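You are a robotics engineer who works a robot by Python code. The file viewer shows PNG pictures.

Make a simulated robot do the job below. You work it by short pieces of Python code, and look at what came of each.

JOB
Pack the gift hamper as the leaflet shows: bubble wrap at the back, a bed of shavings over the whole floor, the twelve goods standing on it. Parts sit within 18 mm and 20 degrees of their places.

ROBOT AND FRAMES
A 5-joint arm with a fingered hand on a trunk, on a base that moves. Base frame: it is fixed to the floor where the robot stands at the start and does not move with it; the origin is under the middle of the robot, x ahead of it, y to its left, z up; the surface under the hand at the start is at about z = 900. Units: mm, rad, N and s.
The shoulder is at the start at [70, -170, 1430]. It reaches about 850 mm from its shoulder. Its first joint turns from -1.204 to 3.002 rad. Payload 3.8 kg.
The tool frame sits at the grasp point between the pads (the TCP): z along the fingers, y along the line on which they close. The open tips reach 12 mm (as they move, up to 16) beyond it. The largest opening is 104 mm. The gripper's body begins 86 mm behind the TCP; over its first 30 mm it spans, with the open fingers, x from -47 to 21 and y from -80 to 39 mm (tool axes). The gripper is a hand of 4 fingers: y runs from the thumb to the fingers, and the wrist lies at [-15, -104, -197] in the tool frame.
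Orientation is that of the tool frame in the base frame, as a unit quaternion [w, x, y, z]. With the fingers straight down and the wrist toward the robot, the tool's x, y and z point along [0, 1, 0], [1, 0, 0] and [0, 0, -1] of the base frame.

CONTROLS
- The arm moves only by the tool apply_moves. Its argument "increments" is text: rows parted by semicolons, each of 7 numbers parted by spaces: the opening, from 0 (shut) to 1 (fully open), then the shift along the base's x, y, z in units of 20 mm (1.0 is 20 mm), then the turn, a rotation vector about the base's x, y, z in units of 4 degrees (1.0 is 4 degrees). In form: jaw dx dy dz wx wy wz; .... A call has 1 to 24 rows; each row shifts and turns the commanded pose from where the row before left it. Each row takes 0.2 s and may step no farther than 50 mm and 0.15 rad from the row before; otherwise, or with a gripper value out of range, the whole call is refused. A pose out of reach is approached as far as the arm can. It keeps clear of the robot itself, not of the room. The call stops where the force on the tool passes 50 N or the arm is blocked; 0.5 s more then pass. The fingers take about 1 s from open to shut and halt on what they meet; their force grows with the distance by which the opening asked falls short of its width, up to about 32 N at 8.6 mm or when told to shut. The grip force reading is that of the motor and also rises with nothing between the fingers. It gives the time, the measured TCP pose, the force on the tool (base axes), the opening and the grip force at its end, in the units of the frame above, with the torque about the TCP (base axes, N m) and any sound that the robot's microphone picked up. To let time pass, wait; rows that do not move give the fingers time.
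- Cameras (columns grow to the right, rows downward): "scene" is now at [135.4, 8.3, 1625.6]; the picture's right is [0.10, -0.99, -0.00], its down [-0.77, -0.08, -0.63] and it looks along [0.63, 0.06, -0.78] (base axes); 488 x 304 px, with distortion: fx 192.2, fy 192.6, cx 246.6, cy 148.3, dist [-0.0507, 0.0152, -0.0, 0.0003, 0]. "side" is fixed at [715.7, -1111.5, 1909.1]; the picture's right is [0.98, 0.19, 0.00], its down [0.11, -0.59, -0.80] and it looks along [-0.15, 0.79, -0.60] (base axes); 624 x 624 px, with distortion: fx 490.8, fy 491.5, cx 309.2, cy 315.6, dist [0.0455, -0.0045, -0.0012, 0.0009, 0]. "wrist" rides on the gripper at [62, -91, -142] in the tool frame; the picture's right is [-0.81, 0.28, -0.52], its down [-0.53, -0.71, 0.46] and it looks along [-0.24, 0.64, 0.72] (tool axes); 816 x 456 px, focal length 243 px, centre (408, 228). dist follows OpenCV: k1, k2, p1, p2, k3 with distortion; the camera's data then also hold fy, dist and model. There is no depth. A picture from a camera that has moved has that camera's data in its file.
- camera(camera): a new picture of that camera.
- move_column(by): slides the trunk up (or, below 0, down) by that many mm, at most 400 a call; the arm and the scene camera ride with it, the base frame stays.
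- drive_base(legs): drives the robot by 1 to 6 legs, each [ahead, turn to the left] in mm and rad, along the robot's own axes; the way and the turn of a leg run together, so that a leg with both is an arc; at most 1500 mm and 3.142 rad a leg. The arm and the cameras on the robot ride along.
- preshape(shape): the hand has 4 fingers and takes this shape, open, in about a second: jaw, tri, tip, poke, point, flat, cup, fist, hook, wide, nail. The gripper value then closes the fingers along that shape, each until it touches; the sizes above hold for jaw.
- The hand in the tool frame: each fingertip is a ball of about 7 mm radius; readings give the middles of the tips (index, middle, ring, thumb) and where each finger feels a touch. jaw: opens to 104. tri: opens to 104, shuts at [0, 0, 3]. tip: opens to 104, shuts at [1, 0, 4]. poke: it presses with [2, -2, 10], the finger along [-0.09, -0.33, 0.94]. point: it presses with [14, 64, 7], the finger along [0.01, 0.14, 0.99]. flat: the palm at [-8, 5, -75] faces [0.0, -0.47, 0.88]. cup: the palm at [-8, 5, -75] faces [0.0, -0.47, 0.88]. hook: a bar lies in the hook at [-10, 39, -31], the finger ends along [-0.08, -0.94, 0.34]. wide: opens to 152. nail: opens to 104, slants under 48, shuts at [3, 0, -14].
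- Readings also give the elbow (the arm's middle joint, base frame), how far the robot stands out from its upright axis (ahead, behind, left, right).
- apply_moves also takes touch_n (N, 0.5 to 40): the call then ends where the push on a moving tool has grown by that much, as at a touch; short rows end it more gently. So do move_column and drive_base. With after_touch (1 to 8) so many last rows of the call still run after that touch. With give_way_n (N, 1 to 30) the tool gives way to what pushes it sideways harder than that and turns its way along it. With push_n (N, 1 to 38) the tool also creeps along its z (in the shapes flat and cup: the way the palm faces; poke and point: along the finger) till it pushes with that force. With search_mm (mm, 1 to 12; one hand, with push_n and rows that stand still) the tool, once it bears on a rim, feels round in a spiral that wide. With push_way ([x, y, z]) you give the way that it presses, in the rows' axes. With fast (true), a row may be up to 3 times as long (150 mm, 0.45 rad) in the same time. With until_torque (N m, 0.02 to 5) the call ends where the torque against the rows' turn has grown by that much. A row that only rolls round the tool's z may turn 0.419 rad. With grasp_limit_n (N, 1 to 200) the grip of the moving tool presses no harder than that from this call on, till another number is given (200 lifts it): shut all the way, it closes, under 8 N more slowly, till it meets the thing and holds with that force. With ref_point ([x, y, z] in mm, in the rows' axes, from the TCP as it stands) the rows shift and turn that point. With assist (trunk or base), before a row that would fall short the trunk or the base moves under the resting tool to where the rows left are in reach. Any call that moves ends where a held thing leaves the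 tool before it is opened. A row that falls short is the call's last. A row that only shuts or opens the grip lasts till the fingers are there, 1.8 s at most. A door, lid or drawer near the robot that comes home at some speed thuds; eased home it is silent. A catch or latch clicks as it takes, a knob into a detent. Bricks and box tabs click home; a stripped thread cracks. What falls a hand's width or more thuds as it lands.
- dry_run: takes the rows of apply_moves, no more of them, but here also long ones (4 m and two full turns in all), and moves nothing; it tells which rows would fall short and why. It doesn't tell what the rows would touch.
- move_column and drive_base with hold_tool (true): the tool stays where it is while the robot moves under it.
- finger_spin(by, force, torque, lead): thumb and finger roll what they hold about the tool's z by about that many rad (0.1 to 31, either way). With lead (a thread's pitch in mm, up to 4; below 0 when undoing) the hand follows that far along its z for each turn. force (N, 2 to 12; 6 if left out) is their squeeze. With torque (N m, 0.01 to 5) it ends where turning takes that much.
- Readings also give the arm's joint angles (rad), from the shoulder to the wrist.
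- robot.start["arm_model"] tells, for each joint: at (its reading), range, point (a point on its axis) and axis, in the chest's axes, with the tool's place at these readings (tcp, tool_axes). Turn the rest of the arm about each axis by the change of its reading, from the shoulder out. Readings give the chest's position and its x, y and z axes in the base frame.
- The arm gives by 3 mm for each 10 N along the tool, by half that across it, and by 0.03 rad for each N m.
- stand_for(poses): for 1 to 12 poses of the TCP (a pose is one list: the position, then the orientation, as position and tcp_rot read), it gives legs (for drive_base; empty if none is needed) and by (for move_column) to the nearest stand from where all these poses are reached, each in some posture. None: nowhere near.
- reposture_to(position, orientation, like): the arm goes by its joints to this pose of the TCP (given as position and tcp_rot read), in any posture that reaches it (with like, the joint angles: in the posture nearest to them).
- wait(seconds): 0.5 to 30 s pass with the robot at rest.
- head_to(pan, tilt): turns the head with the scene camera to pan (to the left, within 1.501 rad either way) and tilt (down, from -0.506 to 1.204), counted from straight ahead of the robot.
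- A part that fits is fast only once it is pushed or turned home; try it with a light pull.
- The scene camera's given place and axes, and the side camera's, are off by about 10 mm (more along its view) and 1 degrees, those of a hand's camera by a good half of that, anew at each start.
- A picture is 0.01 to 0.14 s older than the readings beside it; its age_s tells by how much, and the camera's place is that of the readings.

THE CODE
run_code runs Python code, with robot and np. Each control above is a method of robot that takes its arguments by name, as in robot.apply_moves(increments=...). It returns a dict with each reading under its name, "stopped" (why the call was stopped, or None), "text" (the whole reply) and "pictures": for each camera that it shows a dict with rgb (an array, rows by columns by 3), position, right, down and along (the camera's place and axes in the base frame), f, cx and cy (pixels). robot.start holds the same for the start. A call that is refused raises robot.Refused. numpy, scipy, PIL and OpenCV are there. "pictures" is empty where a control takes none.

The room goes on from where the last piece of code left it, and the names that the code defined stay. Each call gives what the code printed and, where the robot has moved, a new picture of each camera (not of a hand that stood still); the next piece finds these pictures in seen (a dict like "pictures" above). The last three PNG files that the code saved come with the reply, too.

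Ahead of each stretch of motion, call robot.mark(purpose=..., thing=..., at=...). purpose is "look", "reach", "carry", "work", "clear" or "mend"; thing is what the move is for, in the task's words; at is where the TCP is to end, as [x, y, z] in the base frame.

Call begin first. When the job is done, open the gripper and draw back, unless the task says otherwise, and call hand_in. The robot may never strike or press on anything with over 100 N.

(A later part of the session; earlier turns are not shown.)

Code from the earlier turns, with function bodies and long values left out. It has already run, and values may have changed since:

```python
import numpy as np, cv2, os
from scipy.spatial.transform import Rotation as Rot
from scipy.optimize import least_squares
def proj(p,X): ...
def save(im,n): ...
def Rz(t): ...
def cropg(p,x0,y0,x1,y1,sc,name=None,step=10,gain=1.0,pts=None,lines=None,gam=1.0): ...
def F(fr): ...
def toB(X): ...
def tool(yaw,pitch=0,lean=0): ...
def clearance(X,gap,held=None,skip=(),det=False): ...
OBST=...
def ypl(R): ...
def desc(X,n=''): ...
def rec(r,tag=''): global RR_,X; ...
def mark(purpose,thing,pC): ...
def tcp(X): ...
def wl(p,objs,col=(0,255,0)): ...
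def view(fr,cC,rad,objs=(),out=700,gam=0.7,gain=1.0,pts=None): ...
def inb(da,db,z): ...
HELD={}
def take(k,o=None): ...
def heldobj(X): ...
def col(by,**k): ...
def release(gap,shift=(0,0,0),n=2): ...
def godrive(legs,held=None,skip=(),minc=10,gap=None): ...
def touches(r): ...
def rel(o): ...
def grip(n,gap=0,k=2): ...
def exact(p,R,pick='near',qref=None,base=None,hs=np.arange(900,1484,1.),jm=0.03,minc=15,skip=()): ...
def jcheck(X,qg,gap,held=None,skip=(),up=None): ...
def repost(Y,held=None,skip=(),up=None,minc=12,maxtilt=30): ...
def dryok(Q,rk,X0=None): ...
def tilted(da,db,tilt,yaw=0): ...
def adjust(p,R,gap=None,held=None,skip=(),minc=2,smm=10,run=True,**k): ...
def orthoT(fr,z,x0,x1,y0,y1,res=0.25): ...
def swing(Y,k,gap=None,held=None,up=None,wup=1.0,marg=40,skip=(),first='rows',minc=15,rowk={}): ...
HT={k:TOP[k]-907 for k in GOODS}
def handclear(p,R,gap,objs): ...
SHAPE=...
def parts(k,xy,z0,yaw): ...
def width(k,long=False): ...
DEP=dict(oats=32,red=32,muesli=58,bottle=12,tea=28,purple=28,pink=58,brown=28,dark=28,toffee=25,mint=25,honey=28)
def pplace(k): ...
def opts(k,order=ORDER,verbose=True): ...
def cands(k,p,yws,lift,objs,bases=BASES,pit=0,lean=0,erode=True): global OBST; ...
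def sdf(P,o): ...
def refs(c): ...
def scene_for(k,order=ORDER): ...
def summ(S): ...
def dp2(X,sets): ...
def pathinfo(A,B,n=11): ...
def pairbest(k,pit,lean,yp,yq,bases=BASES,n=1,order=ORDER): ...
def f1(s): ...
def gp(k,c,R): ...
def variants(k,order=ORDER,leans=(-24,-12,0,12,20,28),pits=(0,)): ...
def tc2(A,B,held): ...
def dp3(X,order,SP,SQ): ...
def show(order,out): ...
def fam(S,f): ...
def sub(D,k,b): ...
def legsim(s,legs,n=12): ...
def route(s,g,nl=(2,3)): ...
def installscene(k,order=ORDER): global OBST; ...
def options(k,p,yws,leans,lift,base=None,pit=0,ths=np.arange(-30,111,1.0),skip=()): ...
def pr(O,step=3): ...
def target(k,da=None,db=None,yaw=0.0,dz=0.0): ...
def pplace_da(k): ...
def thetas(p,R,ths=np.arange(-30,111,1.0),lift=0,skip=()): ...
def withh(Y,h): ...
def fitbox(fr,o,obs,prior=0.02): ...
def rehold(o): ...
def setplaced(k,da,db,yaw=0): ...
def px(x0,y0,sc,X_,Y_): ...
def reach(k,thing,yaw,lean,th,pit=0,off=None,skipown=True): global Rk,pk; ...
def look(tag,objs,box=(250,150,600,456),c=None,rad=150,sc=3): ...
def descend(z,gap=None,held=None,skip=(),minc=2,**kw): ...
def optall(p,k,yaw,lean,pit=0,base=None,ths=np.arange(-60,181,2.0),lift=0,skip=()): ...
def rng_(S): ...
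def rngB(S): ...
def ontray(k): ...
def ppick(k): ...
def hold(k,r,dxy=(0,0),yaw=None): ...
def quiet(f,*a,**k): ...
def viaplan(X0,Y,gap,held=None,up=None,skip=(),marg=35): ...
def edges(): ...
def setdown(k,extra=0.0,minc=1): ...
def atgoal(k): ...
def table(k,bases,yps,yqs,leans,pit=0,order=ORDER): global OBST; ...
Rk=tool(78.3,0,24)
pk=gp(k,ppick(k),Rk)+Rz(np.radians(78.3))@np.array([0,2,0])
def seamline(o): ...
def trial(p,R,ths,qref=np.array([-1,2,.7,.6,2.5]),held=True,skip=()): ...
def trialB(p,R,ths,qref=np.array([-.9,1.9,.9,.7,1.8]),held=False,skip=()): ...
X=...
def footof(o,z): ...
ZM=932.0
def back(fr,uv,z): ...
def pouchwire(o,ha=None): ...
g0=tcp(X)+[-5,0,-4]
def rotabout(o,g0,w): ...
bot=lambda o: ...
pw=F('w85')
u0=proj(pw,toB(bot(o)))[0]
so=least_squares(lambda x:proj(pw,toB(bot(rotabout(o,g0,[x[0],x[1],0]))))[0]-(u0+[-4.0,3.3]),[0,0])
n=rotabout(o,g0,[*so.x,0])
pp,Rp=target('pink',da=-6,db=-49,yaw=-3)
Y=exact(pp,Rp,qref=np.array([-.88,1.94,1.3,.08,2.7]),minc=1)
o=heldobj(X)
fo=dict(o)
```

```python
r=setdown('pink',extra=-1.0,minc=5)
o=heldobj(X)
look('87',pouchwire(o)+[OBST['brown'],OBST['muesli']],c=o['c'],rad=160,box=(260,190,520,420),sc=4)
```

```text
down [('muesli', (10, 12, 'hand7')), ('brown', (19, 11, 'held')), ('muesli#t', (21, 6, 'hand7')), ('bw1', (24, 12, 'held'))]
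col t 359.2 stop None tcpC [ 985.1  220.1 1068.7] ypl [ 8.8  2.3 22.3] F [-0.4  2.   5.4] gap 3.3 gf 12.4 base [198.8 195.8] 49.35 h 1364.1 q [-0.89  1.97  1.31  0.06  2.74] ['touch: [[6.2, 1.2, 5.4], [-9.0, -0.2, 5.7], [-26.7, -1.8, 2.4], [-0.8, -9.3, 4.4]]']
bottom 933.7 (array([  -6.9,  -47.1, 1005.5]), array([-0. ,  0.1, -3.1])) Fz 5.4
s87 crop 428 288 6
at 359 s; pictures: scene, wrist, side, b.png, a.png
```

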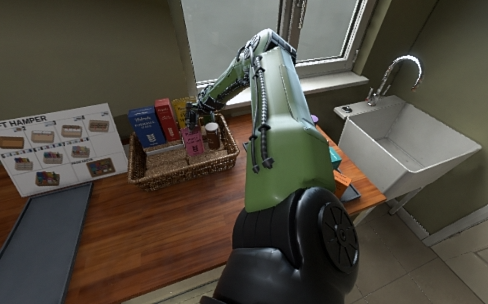

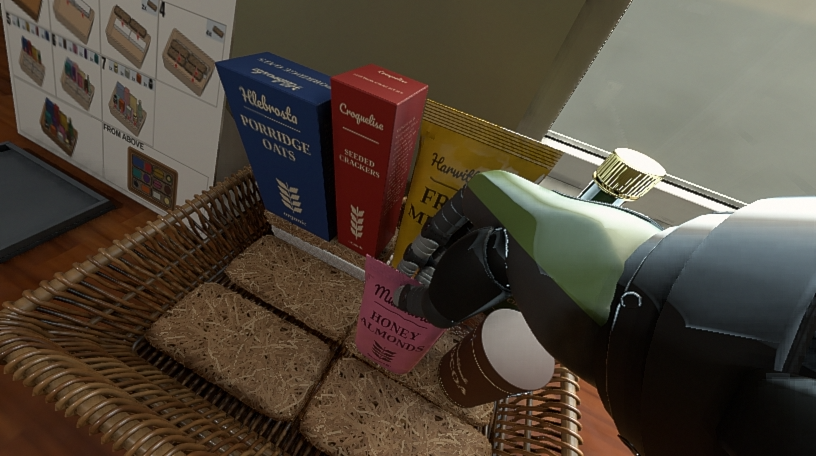

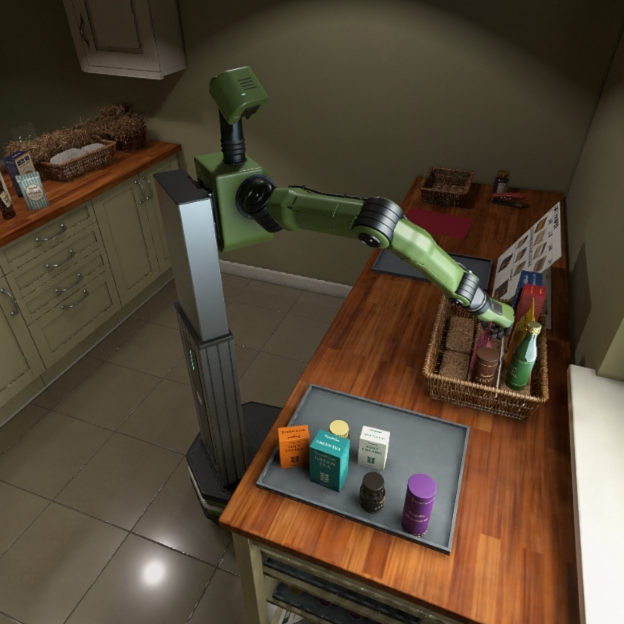

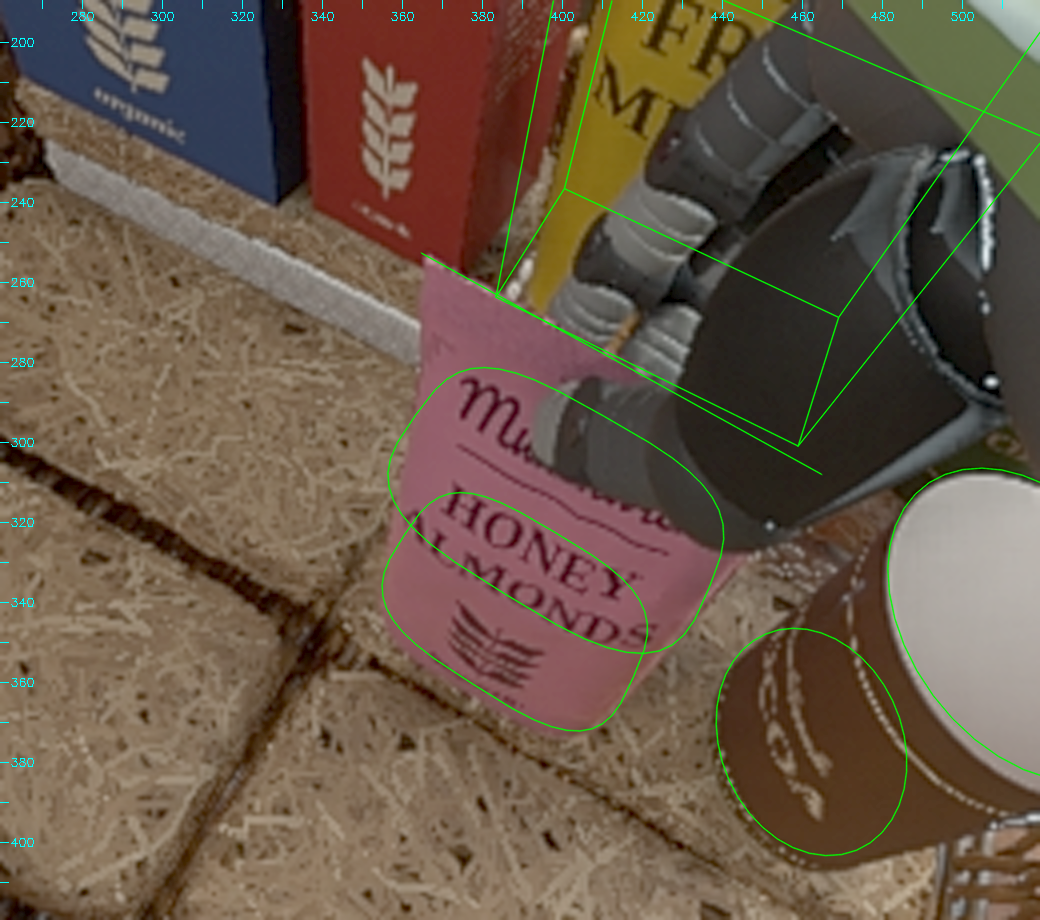

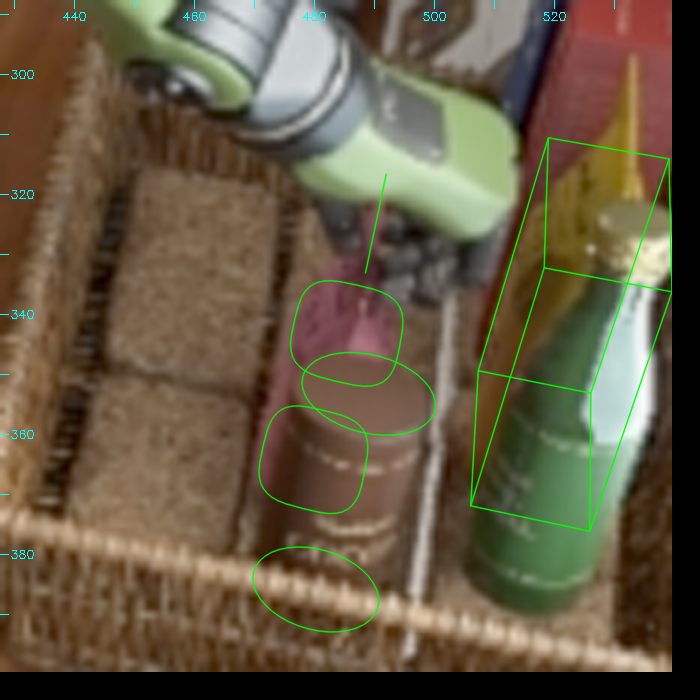

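```python
mark('clear','pink pouch',tcp(X)+[-15,0,70])
release(22)
HELD.clear();setplaced('pink',-7,-48.5,-3)
col(55)
fo=dict(k='b',c=np.r_[OBST['pink']['c'][:2],ZM+HT['pink']/2],h=np.array([*SHAPE['pink'],HT['pink']/2]),R=OBST['pink']['R'])
look('88',pouchwire(fo)+[OBST['brown'],OBST['muesli']],c=fo['c'],rad=160,box=(260,190,520,420),sc=4)
for (yw,ln) in ((0,0),(0,-6),(15,-12),(8,-8),(8,-6)):
    R_=tool(yw,0,ln);p_=gp('purple',ppick('purple'),R_);S=thetas(p_,R_,skip=('purple',))
    if len(S): print(yw,ln,'pick',np.degrees(S[[0,-1],2]).round(),S[[0,len(S)//2,-1],3:].round(2).tolist())
for (yw,ln) in ((70,0),(75,0),(70,-6),(75,-6),(80,-6),(75,-12)):
    R_=tool(yw,0,ln);p_=gp('purple',inb(0,45,ZM+HT['purple']-DEP['purple']),R_);S=thetas(p_,R_)
    if len(S): print(yw,ln,'place',np.degrees(S[[0,-1],2]).round(),S[[0,len(S)//2,-1],3:].round(2).tolist(),handclear(p_,R_,63,OBST))
```

```text
open t 361.6 stop None tcpC [ 986.6  219.2 1069. ] ypl [ 8.8  2.  22.5] F [-0.2  0.4  0.4] gap 21.2 gf 0.1 base [200.  193.9] 49.34 h 1362.9 q [-0.89  1.97  1.31  0.07  2.74] ['mean force: [-0.25, -0.04, 0.15]', "joints allow a turn about the tool's z of: [0.0, 0.0]"]
col t 362.8 stop None tcpC [ 987.4  220.1 1123.3] ypl [ 8.8  2.  22.5] F [ 0.2 -0.2 -0.4] gap 21.0 gf 0.1 base [201.1 194.5] 49.34 h 1417.4 q [-0.89  1.97  1.31  0.07  2.74] []
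s88 crop 428 289 6
0 0 pick [12. 42.] [[1158.82, -1.04, 2.24, 0.55, 0.86, 2.42], [1283.58, -1.06, 1.88, 0.65, 0.65, 2.25], [1320.51, -1.03, 1.51, 0.34, 0.81, 2.12]]
0 -6 pick [ 5. 48.] [[1158.15, -1.09, 2.43, 0.6, 0.76, 2.45], [1349.9, -1.1, 1.68, 0.66, 0.49, 2.13], [1357.35, -1.06, 1.39, 0.34, 0.69, 2.05]]
15 -12 pick [ 8. 46.] [[1071.34, -1.0, 2.39, 0.41, 1.03, 2.17], [1301.82, -1.03, 1.89, 0.77, 0.52, 1.9], [1358.26, -0.98, 1.4, 0.36, 0.74, 1.72]]
8 -8 pick [ 8. 46.] [[1082.43, -1.04, 2.39, 0.38, 1.03, 2.31], [1306.32, -1.06, 1.88, 0.74, 0.53, 2.05], [1349.85, -1.02, 1.42, 0.34, 0.74, 1.9]]
8 -6 pick [10. 44.] [[1138.2, -1.02, 2.3, 0.55, 0.88, 2.27], [1288.53, -1.05, 1.9, 0.7, 0.61, 2.08], [1335.71, -1.02, 1.46, 0.34, 0.79, 1.93]]
70 0 place [51. 92.] [[1091.82, -0.76, 2.34, 0.74, 1.11, 2.09], [1361.1, -0.92, 1.79, 0.93, 0.68, 1.75], [1440.36, -0.89, 1.26, 0.36, 0.97, 1.56]] (8.0, 'oats', 12)
75 0 place [54. 90.] [[1069.28, -0.76, 2.3, 0.59, 1.27, 2.02], [1352.3, -0.91, 1.78, 0.86, 0.78, 1.68], [1420.84, -0.9, 1.31, 0.37, 1.04, 1.52]] (7.0, 'pink#t', 17)
70 -6 place [47. 95.] [[1062.21, -0.74, 2.46, 0.79, 1.03, 2.09], [1387.66, -0.93, 1.78, 1.03, 0.48, 1.67], [1480.15, -0.85, 1.17, 0.37, 0.83, 1.44]] (10.9, 'pink#t', 16)
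75 -6 place [49. 94.] [[1111.02, -0.74, 2.37, 0.87, 0.97, 1.96], [1376.86, -0.92, 1.78, 0.99, 0.58, 1.6], [1463.73, -0.86, 1.2, 0.35, 0.92, 1.39]] (8.4, 'pink#t', 16)
80 -6 place [52. 92.] [[1046.44, -0.73, 2.36, 0.62, 1.25, 1.93], [1370.98, -0.91, 1.76, 0.93, 0.68, 1.53], [1446.93, -0.88, 1.25, 0.37, 0.98, 1.35]] (6.1, 'pink#t', 17)
75 -12 place [46. 84.] [[1132.54, -0.74, 2.42, 1.04, 0.76, 1.91], [1354.84, -0.9, 1.92, 1.15, 0.4, 1.6], [1483.15, -0.88, 1.33, 0.77, 0.53, 1.32]] (9.0, 'pink#t', 16)
at 363 s; pictures: scene, wrist, side, b.png, a.png
```

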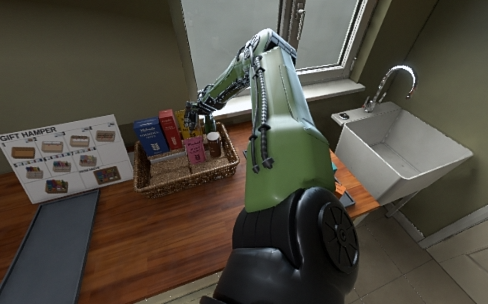

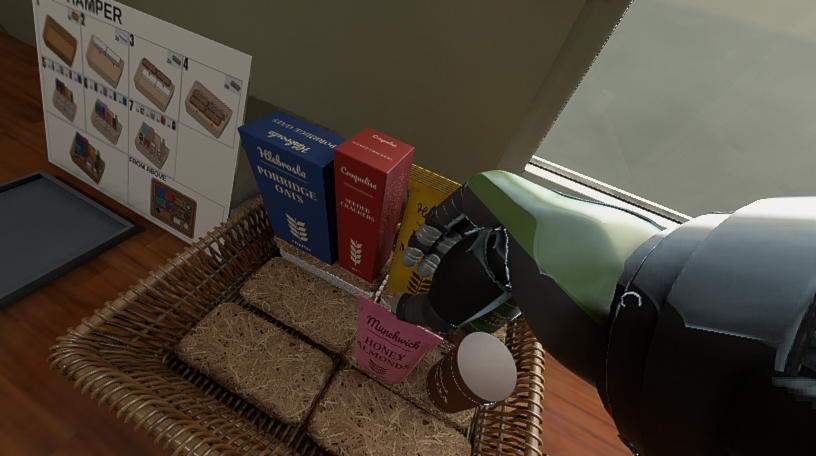

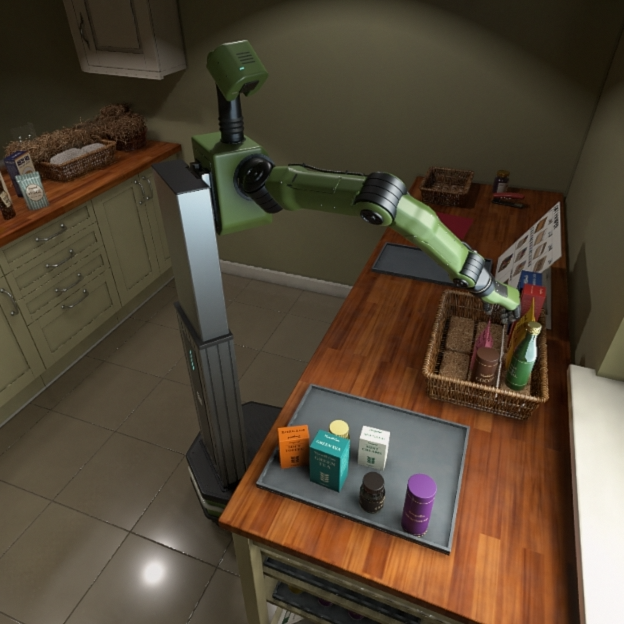

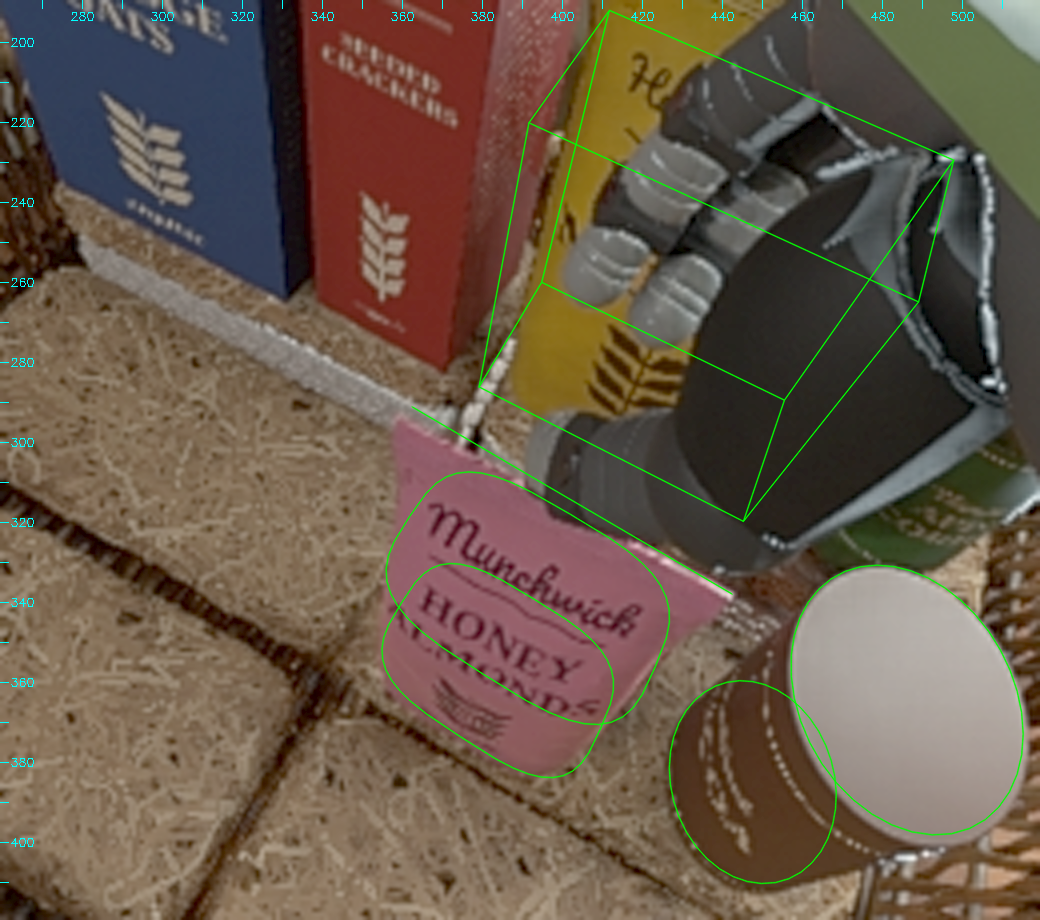

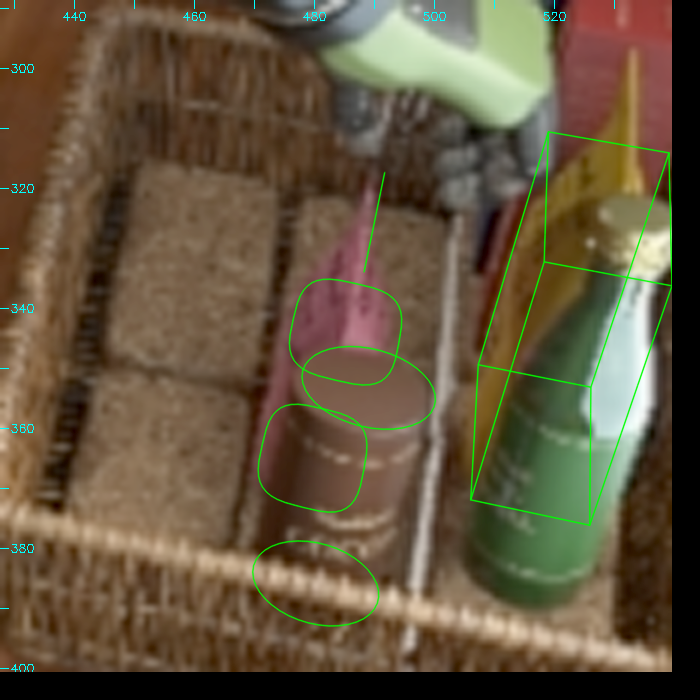

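```python
setplaced('pink',-8,-48,-2)
R_=tool(8,0,-6);p_=gp('purple',ppick('purple'),R_)
trial(p_,R_,(20,24,28,32),qref=np.array([-1.05,1.9,.7,.6,2.1]),held=False,skip=('purple',))
```

```text
20 [1263.75   -1.05    2.01    0.72    0.62    2.12] [ 899. -168. 1123.] [ 894. -315. 1174.] drive [('muesli#t', (13, 0, 'hand7'))]
 joint line: len 157.0 dev 12.0 sink 0.0 tilt None [('purple', (85, 20, 'hand10')), ('mint', (139, 0, 'hand15')), ('dark#t', (158, 26, 'hand15')), ('dark', (171, 24, 'hand15'))]
24 [1288.54   -1.05    1.9     0.7     0.61    2.08] [ 923. -119. 1123.] [ 894. -315. 1149.] drive [('muesli#t', (13, 0, 'hand7'))]
 joint line: len 202.0 dev 14.0 sink 1.0 tilt None [('purple', (82, 33, 'hand10')), ('mint', (149, 23, 'hand15')), ('dark#t', (151, 40, 'hand15')), ('dark', (164, 39, 'hand15'))]
28 [1308.12   -1.05    1.8     0.67    0.61    2.04] [ 943.  -68. 1123.] [ 894. -315. 1129.] drive [('muesli#t', (13, 0, 'hand7'))]
 joint line: len 256.0 dev 18.0 sink 8.0 tilt None [('purple', (68, 42, 'hand15')), ('dark#t', (138, 47, 'hand15')), ('mint', (148, 32, 'hand15')), ('basket#r', (150, 0, 'hand15'))]
32 [1323.27   -1.04    1.71    0.62    0.62    2.  ] [ 959.  -15. 1123.] [ 894. -315. 1114.] drive [('muesli#t', (13, 0, 'hand7'))]
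 joint line: len 312.0 dev 25.0 sink 7.0 tilt None [('purple', (55, 44, 'hand15')), ('basket#r', (120, 0, 'hand15')), ('dark#t', (124, 49, 'hand15')), ('bottle', (127, 0, 'hand1'))]
at 363 s; pictures: none, as the robot has not moved
```

```python
def reach2(k,thing,yaw,lean,th,gap,frac=0.75,off=None,qref=np.array([-.9,1.9,.9,.7,1.8])):
    global pk,Rk
    Rk=tool(yaw,0,lean);pk=gp(k,ppick(k),Rk)+(0 if off is None else np.array(off));sk=(k,k+'#t')
    mark('reach',thing,pk)
    if th is not None and abs(np.radians(th)-X[2])>0.01: godrive([[0,np.radians(th)-X[2]]])
    Y=exact(pk,Rk,qref=qref,skip=sk,minc=0);desc(Y,'pick')
    M=Y.copy();M[4:]=X[4:]+frac*(Y[4:]-X[4:]);repost(M)
    return adjust(pk,Rk,gap=gap,skip=sk,minc=10,smm=14)
k='purple'
reach2('purple','purple tin',8,-6,26,75,qref=np.array([-1.05,1.9,.7,.6,2.1]))
print(pk)
look('89',[OBST['purple'],OBST['dark'],OBST['dark#t'],OBST['mint']],c=OBST['purple']['c'],rad=180)
```

```text
drive [[0.0, -0.41]] a max 201.0 [('muesli#t', (13, 0, 'hand7')), ('bottle#t', (15, 3, 'hand7')), ('bottle', (17, 3, 'hand6'))]
drive t 364.6 stop None tcpC [ 931.7  -95.2 1123.9] ypl [-14.8   2.1  22.4] F [-0.4  0.1 -0.2] gap 21.0 gf 0.1 base [200.2 194.7] 25.86 h 1418.0 q [-0.89  1.97  1.31  0.06  2.74] []
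pick base [200. 195.] 25.9 h 1296.0 q [-1.05  1.86  0.68  0.61  2.06] tcp [ 894.  -315.1 1019.9] ypl [ 8. -0. -6.] elbow [ 567. -177. 1319.]
 joint line: len 169.0 dev 9.0 sink 3.0 tilt None [('purple', (79, 49, 'hand10')), ('mint', (150, 37, 'hand15')), ('dark#t', (151, 49, 'hand15')), ('dark', (163, 49, 'hand15'))]
repost t 366.1 stop None tcpC [ 913.6 -261.7 1129.6] ypl [2.5 2.  1.1] F [ 0.3  1.  -0.7] gap 21.0 gf 0.1 base [200.1 193.6] 25.9 h 1414.9 q [-1.    1.89  0.83  0.48  2.23] []
   off by [1.5 0.4 0.2] [ 0.    0.   -0.01  0.01  0.  ]
 aim base [200. 194.] 25.9 h 1415.0 q [-1.05  1.86  0.69  0.61  2.06] tcp [ 894.  -315.1 1137.3] ypl [ 8. -0. -6.] elbow [ 567. -178. 1437.]
 path len 58.0 straight 57.0 z 1130.0 1137.0 tilt None [('dark#t', (145, 46, 'hand15')), ('mint', (157, 0, 'hand15')), ('dark', (158, 42, 'hand15')), ('tea', (179, 59, 'hand15')), ('counter', (220, 0, 'hand5'))]
 cmdoff [-1.8 -0.2  0.2] corr [ 0.7 -0.3  0.6] [-0.  0. -1.] [(0, 1.1, 3.0), (3, 0.6, 2.5), (6, -0.5, 2.6)]
adjust t 368.5 stop None tcpC [ 892.7 -316.1 1136.1] ypl [ 7.7  0.2 -6.2] F [0.1 0.2 0.1] gap 77.4 gf 0.1 base [199.4 192.9] 25.9 h 1417.6 q [-1.05  1.85  0.7   0.58  2.06] ["joints allow a turn about the tool's z of: [0.0, 0.0]"]
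[ 894.1   -315.055 1019.851]
s89 crop 332 419 4
at 369 s; pictures: scene, wrist, side, b.png, a.png
```

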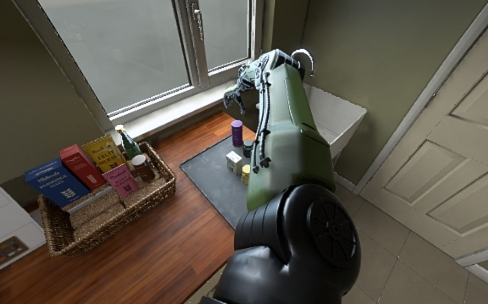

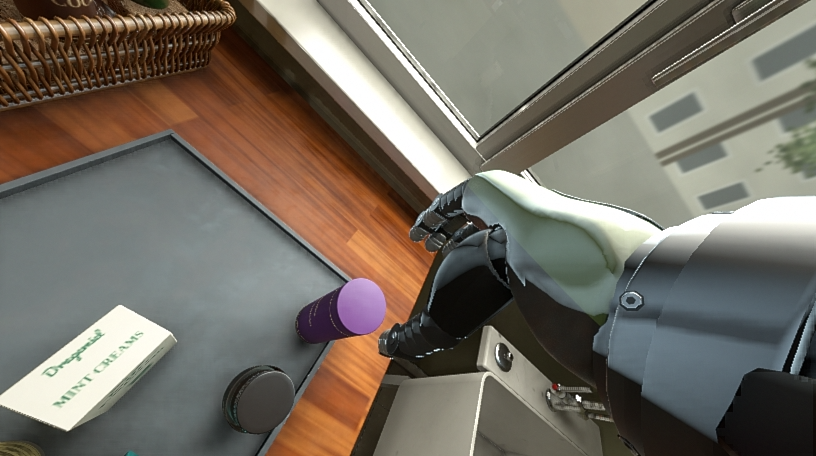

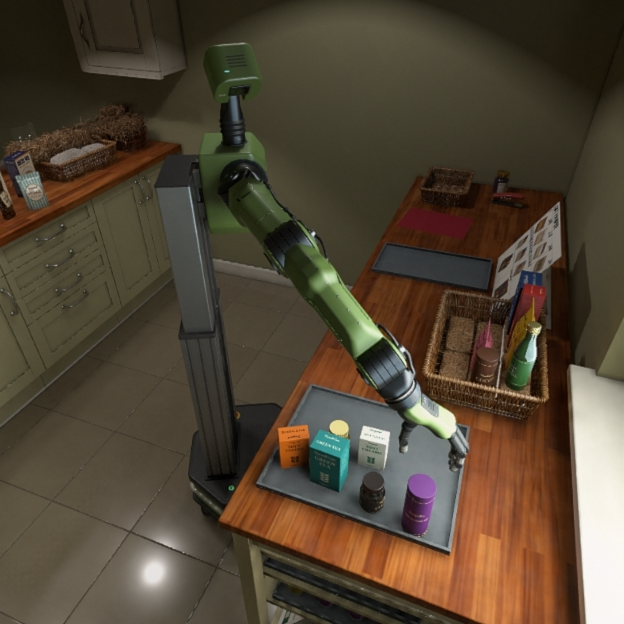

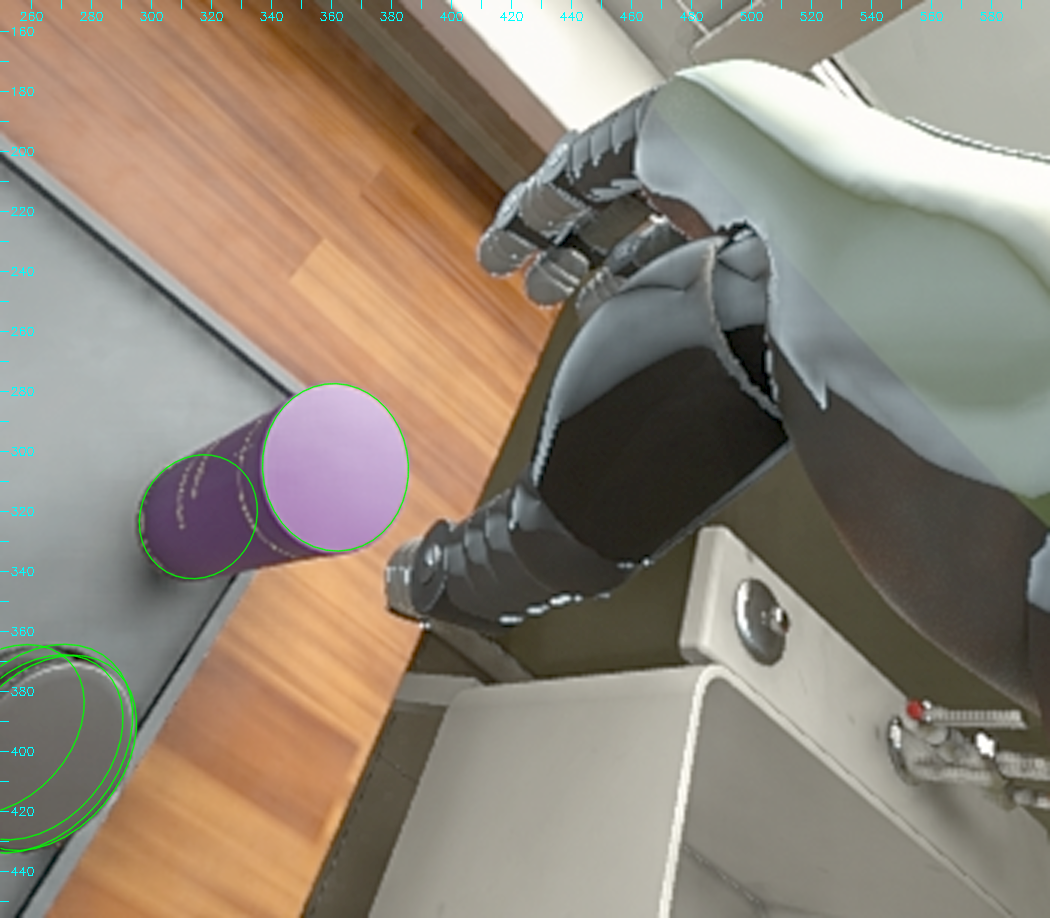

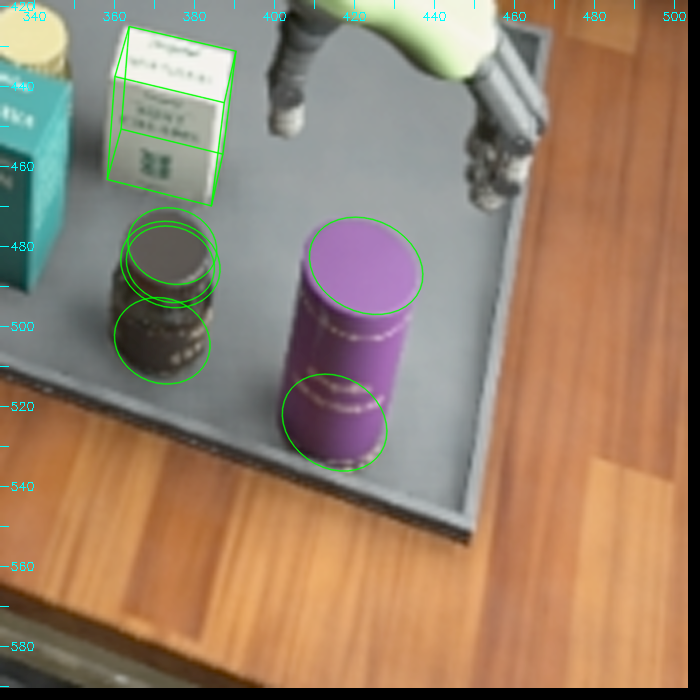

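```python
descend(pk[2]+1,skip=('purple',))
if np.linalg.norm(RR_['force'])<4:
    r=grip(14)
look('90',[OBST['purple']],c=OBST['purple']['c'],rad=150)
```

```text
down [('dark#t', (31, 13, 'hand15')), ('dark', (41, 13, 'hand15')), ('counter', (111, 13, 'hand0')), ('mint', (112, 13, 'hand15'))]
col t 370.4 stop None tcpC [ 892.5 -314.7 1024.3] ypl [ 7.9  0.2 -6.1] F [ 0.7 -0.1 -0.2] gap 77.4 gf 0.1 base [198.9 193.8] 25.9 h 1305.2 q [-1.05  1.85  0.7   0.59  2.06] []
grip t 372.3 stop None tcpC [ 893.6 -313.9 1022.1] ypl [ 7.7  0.1 -6.2] F [-0.8 -0.6  0.2] gap 48.1 gf 14.0 base [200.3 194.7] 25.9 h 1304.0 q [-1.05  1.85  0.7   0.58  2.06] ['mean force: [0.33, -0.12, 0.23]', 'touch: [[4.2, 23.2, 3.2], [-10.6, 26.9, 4.1], [-24.9, 22.0, -0.2], [-0.8, -27.3, 3.3]]', "joints allow a turn about the tool's z of: [0.0, 0.0]"]
s90 crop 347 434 4
at 372 s; pictures: scene, wrist, side, b.png, a.png
```

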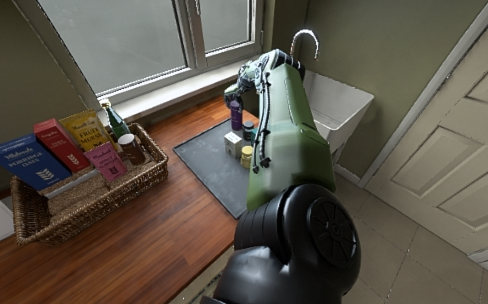

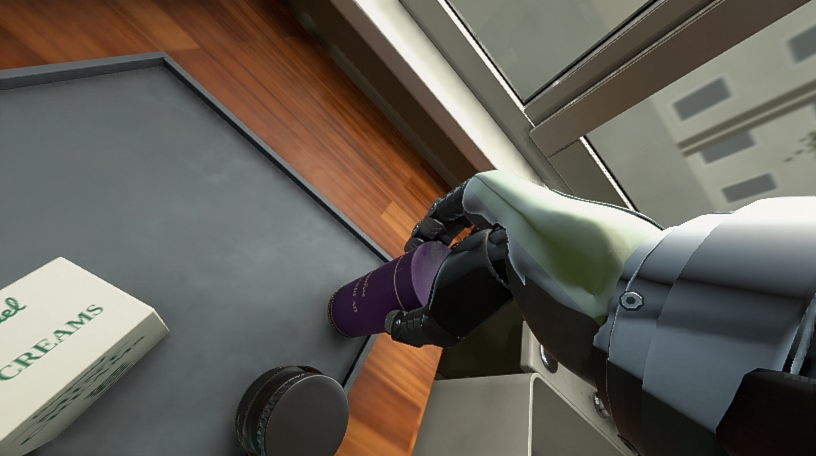

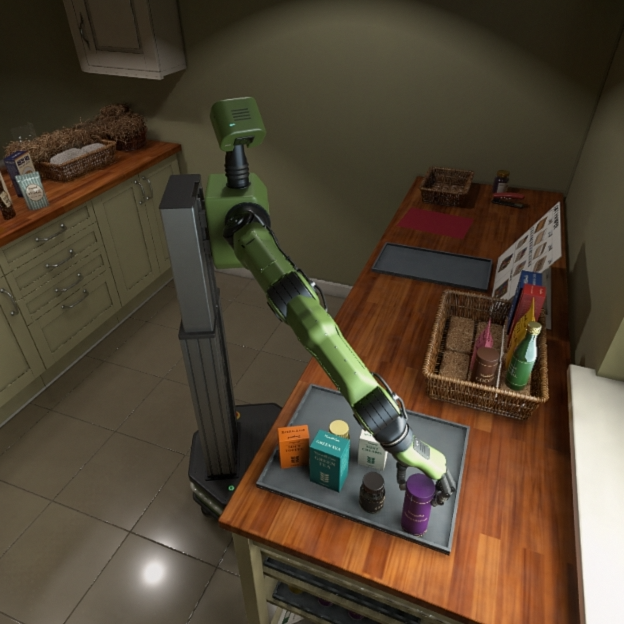

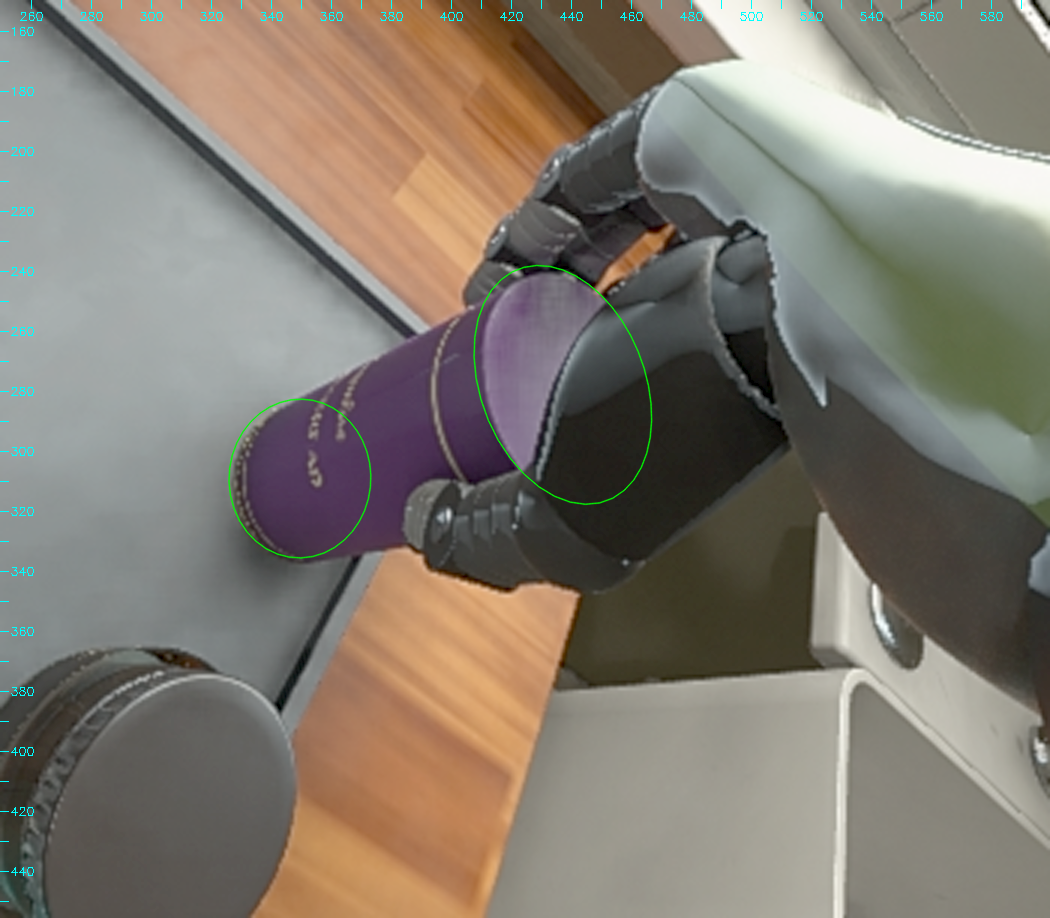

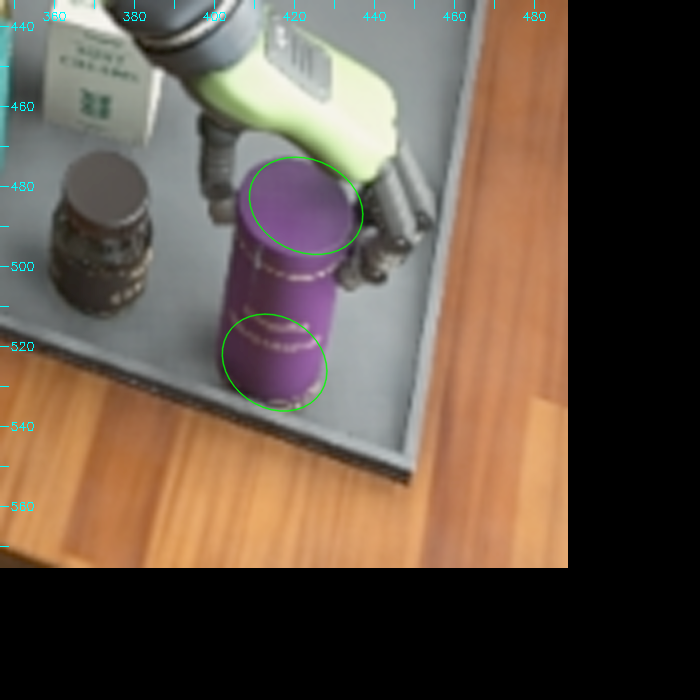

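```python
hold('purple',r,dxy=(-0.3,-1.2),yaw=0);edges()
Xs=X.copy()
pp,Rp=target('purple',da=0,db=45,yaw=62);print(pp,ypl(Rp),handclear(pp,Rp,63,OBST))
X=withh(Xs,Xs[3]+140)
try: o_=trialB(pp,Rp,(52,54,56,58,60),qref=np.array([-.9,2,1,.6,1.8]),held=True)
finally: X=Xs.copy()
```

```text
width 52.4 mid -1.1
model offset along the closing line -0.2
held purple [-5.6 -1.1 46.6] 5
[ 975.572  313.988 1047.1  ] [70.367  0.144 -6.213] (12.1, 'pink#t', 16)
52 [1248.7    -0.84    2.21    1.11    0.6     1.9 ] [ 949.  -39. 1242.] [ 976.  314. 1242.] drive [('red', (26, 11, 'held')), ('bottle', (29, 6, 'held'))]
 joint line: len 295.0 dev 21.0 sink 0.0 tilt 1.3 [('dark#t', (72, 0, 'held')), ('dark', (83, 0, 'held')), ('mint', (117, 8, 'held')), ('basket#r', (138, 49, 'held'))]
54 [1276.42   -0.86    2.15    1.12    0.56    1.86] [ 940.  -65. 1215.] [ 976.  314. 1215.] drive [('pink#t', (16, 10, 'held')), ('muesli', (25, 9, 'held'))]
 joint line: len 261.0 dev 17.0 sink 0.0 tilt 1.0 [('dark#t', (72, 0, 'held')), ('dark', (83, 0, 'held')), ('mint', (113, 11, 'held')), ('basket#r', (132, 49, 'held'))]
56 [1299.82   -0.88    2.09    1.12    0.53    1.82] [ 931.  -91. 1191.] [ 976.  314. 1191.] drive [('pink#t', (-8, 10, 'held')), ('brown', (18, 6, 'held'))]
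 joint line: len 230.0 dev 13.0 sink 0.0 tilt 0.8 [('dark#t', (72, 0, 'held')), ('dark', (83, 0, 'held')), ('mint', (108, 15, 'held')), ('basket#r', (137, 49, 'held'))]
58 [1320.24   -0.89    2.03    1.11    0.51    1.79] [ 920. -116. 1171.] [ 976.  314. 1171.] drive [('pink#t', (-27, 10, 'held')), ('brown', (-3, 7, 'held'))]
 joint line: len 201.0 dev 11.0 sink 2.0 tilt 0.6 [('dark#t', (72, 0, 'held')), ('dark', (83, 0, 'held')), ('mint', (101, 20, 'held')), ('counter', (138, 13, 'held'))]
60 [1338.46   -0.91    1.97    1.1     0.49    1.76] [ 909. -141. 1153.] [ 976.  314. 1153.] drive [('pink#t', (-26, 10, 'held')), ('brown', (-21, 7, 'held'))]
 joint line: len 175.0 dev 8.0 sink 1.0 tilt 0.6 [('dark#t', (72, 3, 'held')), ('dark', (82, 4, 'held')), ('mint', (91, 27, 'held')), ('counter', (129, 36, 'held'))]
at 372 s; pictures: none, as the robot has not moved
```

```python
mark('carry','purple tin',pp)
r=col(145)
T=touches(r);assert T[3] is not None and r['finger_gap']>40
Y=exact(pp,Rp,qref=np.array([-.85,2.18,1.1,.58,1.88]),base=np.r_[X[:2],np.radians(53.2)],minc=3)
repost(Y,held=HELD['S'],up=HELD['up'])
godrive([[0,np.radians(53)-X[2]]],held=HELD['S'])
o=heldobj(X);print(rel(o))
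look('91',[o,footof(o,ZM),OBST['red'],OBST['pink']],c=o['c']-[0,0,100],rad=240)
```

```text
col t 374.5 stop None tcpC [ 892.7 -314.6 1167.4] ypl [ 7.7  0.1 -6.1] F [-0.1 -0.7 -1.5] gap 45.5 gf 14.3 base [199.6 194.5] 25.9 h 1449.4 q [-1.05  1.85  0.7   0.58  2.06] ['touch: [[4.4, 24.1, 4.4], [-12.3, 27.3, 4.5], [-24.8, 22.2, -0.6], [-0.8, -25.8, 3.3]]']
 joint line: len 275.0 dev 18.0 sink 0.0 tilt 1.1 [('dark#t', (76, 0, 'held')), ('dark', (87, 0, 'held')), ('mint', (117, 9, 'held')), ('basket#r', (138, 49, 'held'))]
repost t 376.0 stop None tcpC [ 945.3  -54.6 1232.2] ypl [42.9 -0.3 -6.2] F [-0.8 -0.8 -2.1] gap 45.2 gf 14.0 base [200.5 194. ] 25.89 h 1449.2 q [-0.86  2.18  1.1   0.58  1.88] ['touch: [[3.8, 22.6, 4.6], [-10.4, 27.5, 4.0], [-24.7, 21.8, -0.1], [-2.1, -26.2, 3.0]]']
   off by [ 1.5  0.8 -0. ] [-0.    0.01 -0.    0.    0.01]
 drive [[0.0, 0.47]] a max 200.0 [('red', (25, 11, 'held')), ('muesli', (25, 9, 'held')), ('bottle', (25, 6, 'held'))]
drive t 378.1 stop None tcpC [ 977.3  309.8 1232. ] ypl [70.   0.3 -6.2] F [ 0.4 -0.3 -1.8] gap 45.1 gf 14.2 base [201.1 195.3] 52.79 h 1449.3 q [-0.85  2.17  1.11  0.58  1.87] ['touch: [[4.7, 22.7, 3.6], [-11.1, 27.2, 3.7], [-25.3, 22.1, -0.2], [-1.7, -26.5, 3.2]]']
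(array([   1.6,   40.8, 1186.3]), array([ 0. , -0.1, 61.6]))
s91 crop 412 221 4
at 378 s; pictures: scene, wrist, side, b.png, a.png
```

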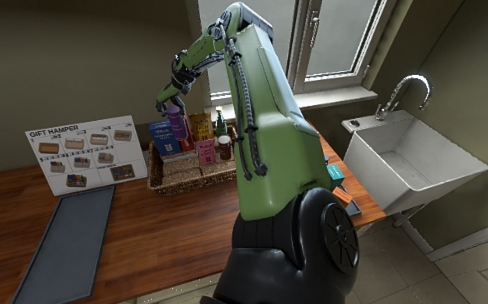

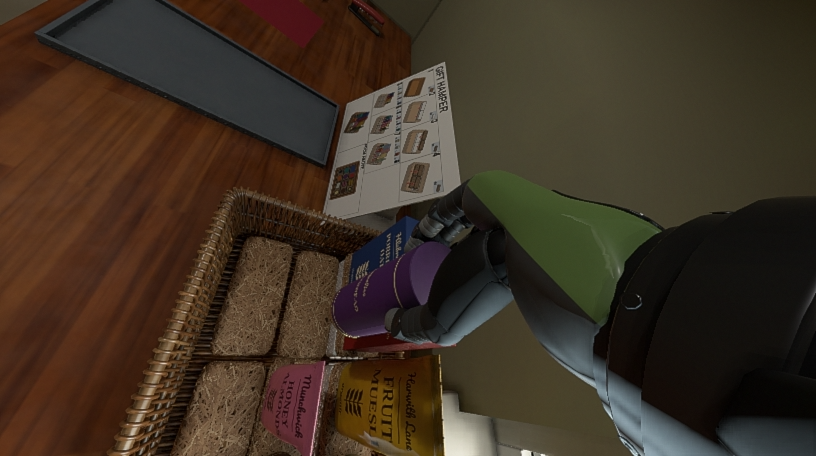

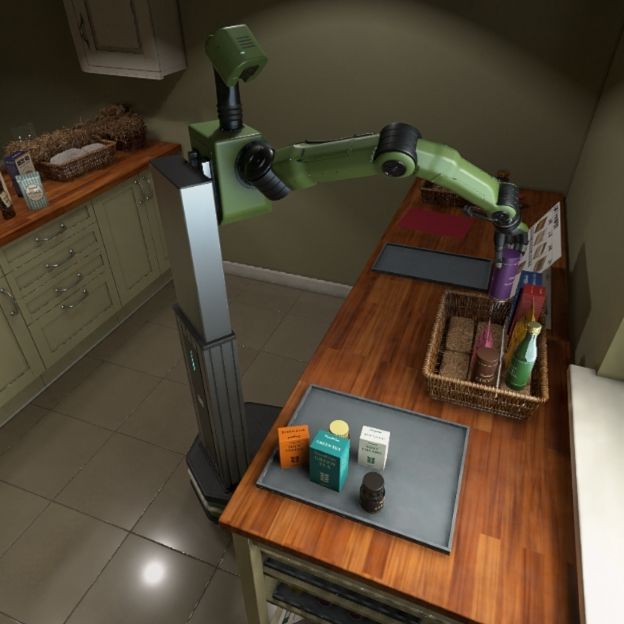

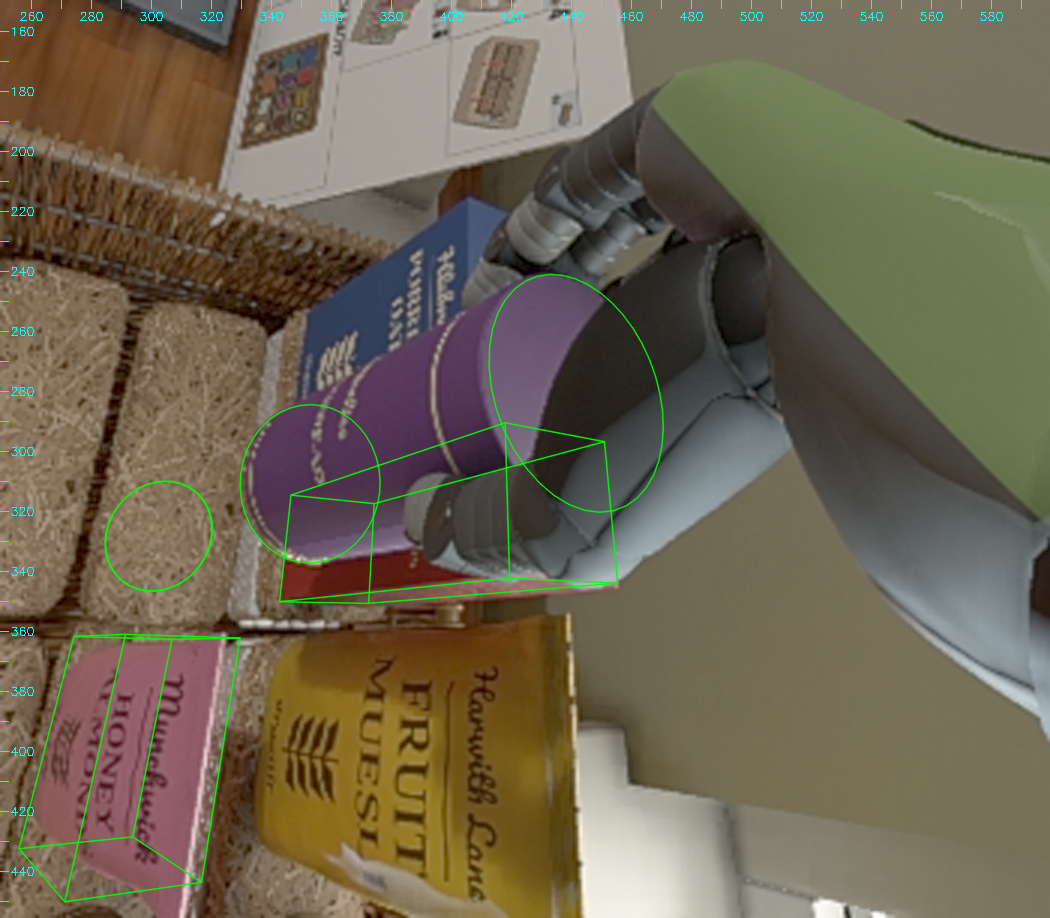

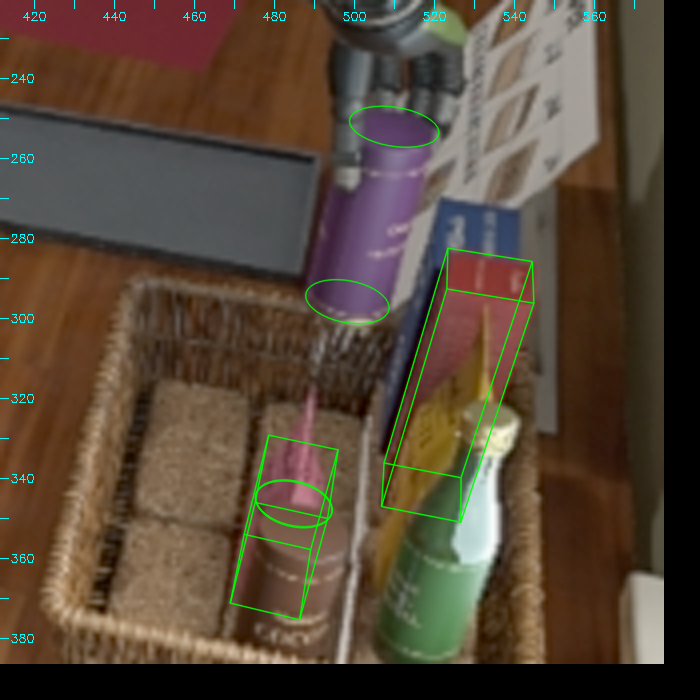

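```python
r=setdown('purple',extra=-1.0,minc=5)
o=heldobj(X)
for g in (62,66,75): print(g,clearance(np.linspace(X,withh(X,X[3]+120),10),g,None,(),True)[:3])
look('92',[o,OBST['red'],OBST['pink']],c=o['c'],rad=200)
```

```text
down [('pink#t', (13, 13, 'hand17')), ('oats', (14, 8, 'hand11')), ('bw2', (17, 13, 'held')), ('red', (21, 6, 'hand11'))]
col t 380.8 stop None tcpC [ 975.   307.8 1047.5] ypl [70.   0.3 -6.2] F [-0.1 -0.1  0.5] gap 45.1 gf 13.9 base [199.  192.9] 52.79 h 1264.7 q [-0.85  2.17  1.11  0.57  1.87] ['touch: [[4.7, 23.1, 4.3], [-10.8, 27.3, 3.7], [-25.1, 22.0, 0.5], [-1.0, -26.1, 2.7]]']
bottom 932.4 (array([  -0.6,   38.8, 1001.8]), array([ 0. , -0.1, 61.6])) Fz 0.5
62 [('pink#t', (7, 0, 'hand16')), ('oats', (14, 0, 'hand11')), ('pink', (17, 0, 'hand15'))]
66 [('pink#t', (6, 0, 'hand16')), ('oats', (13, 0, 'hand11')), ('pink', (16, 0, 'hand15'))]
75 [('pink#t', (3, 0, 'hand16')), ('oats', (12, 0, 'hand11')), ('pink', (14, 0, 'hand15'))]
s92 crop 421 261 5
at 381 s; pictures: scene, wrist, side, b.png, a.png
```

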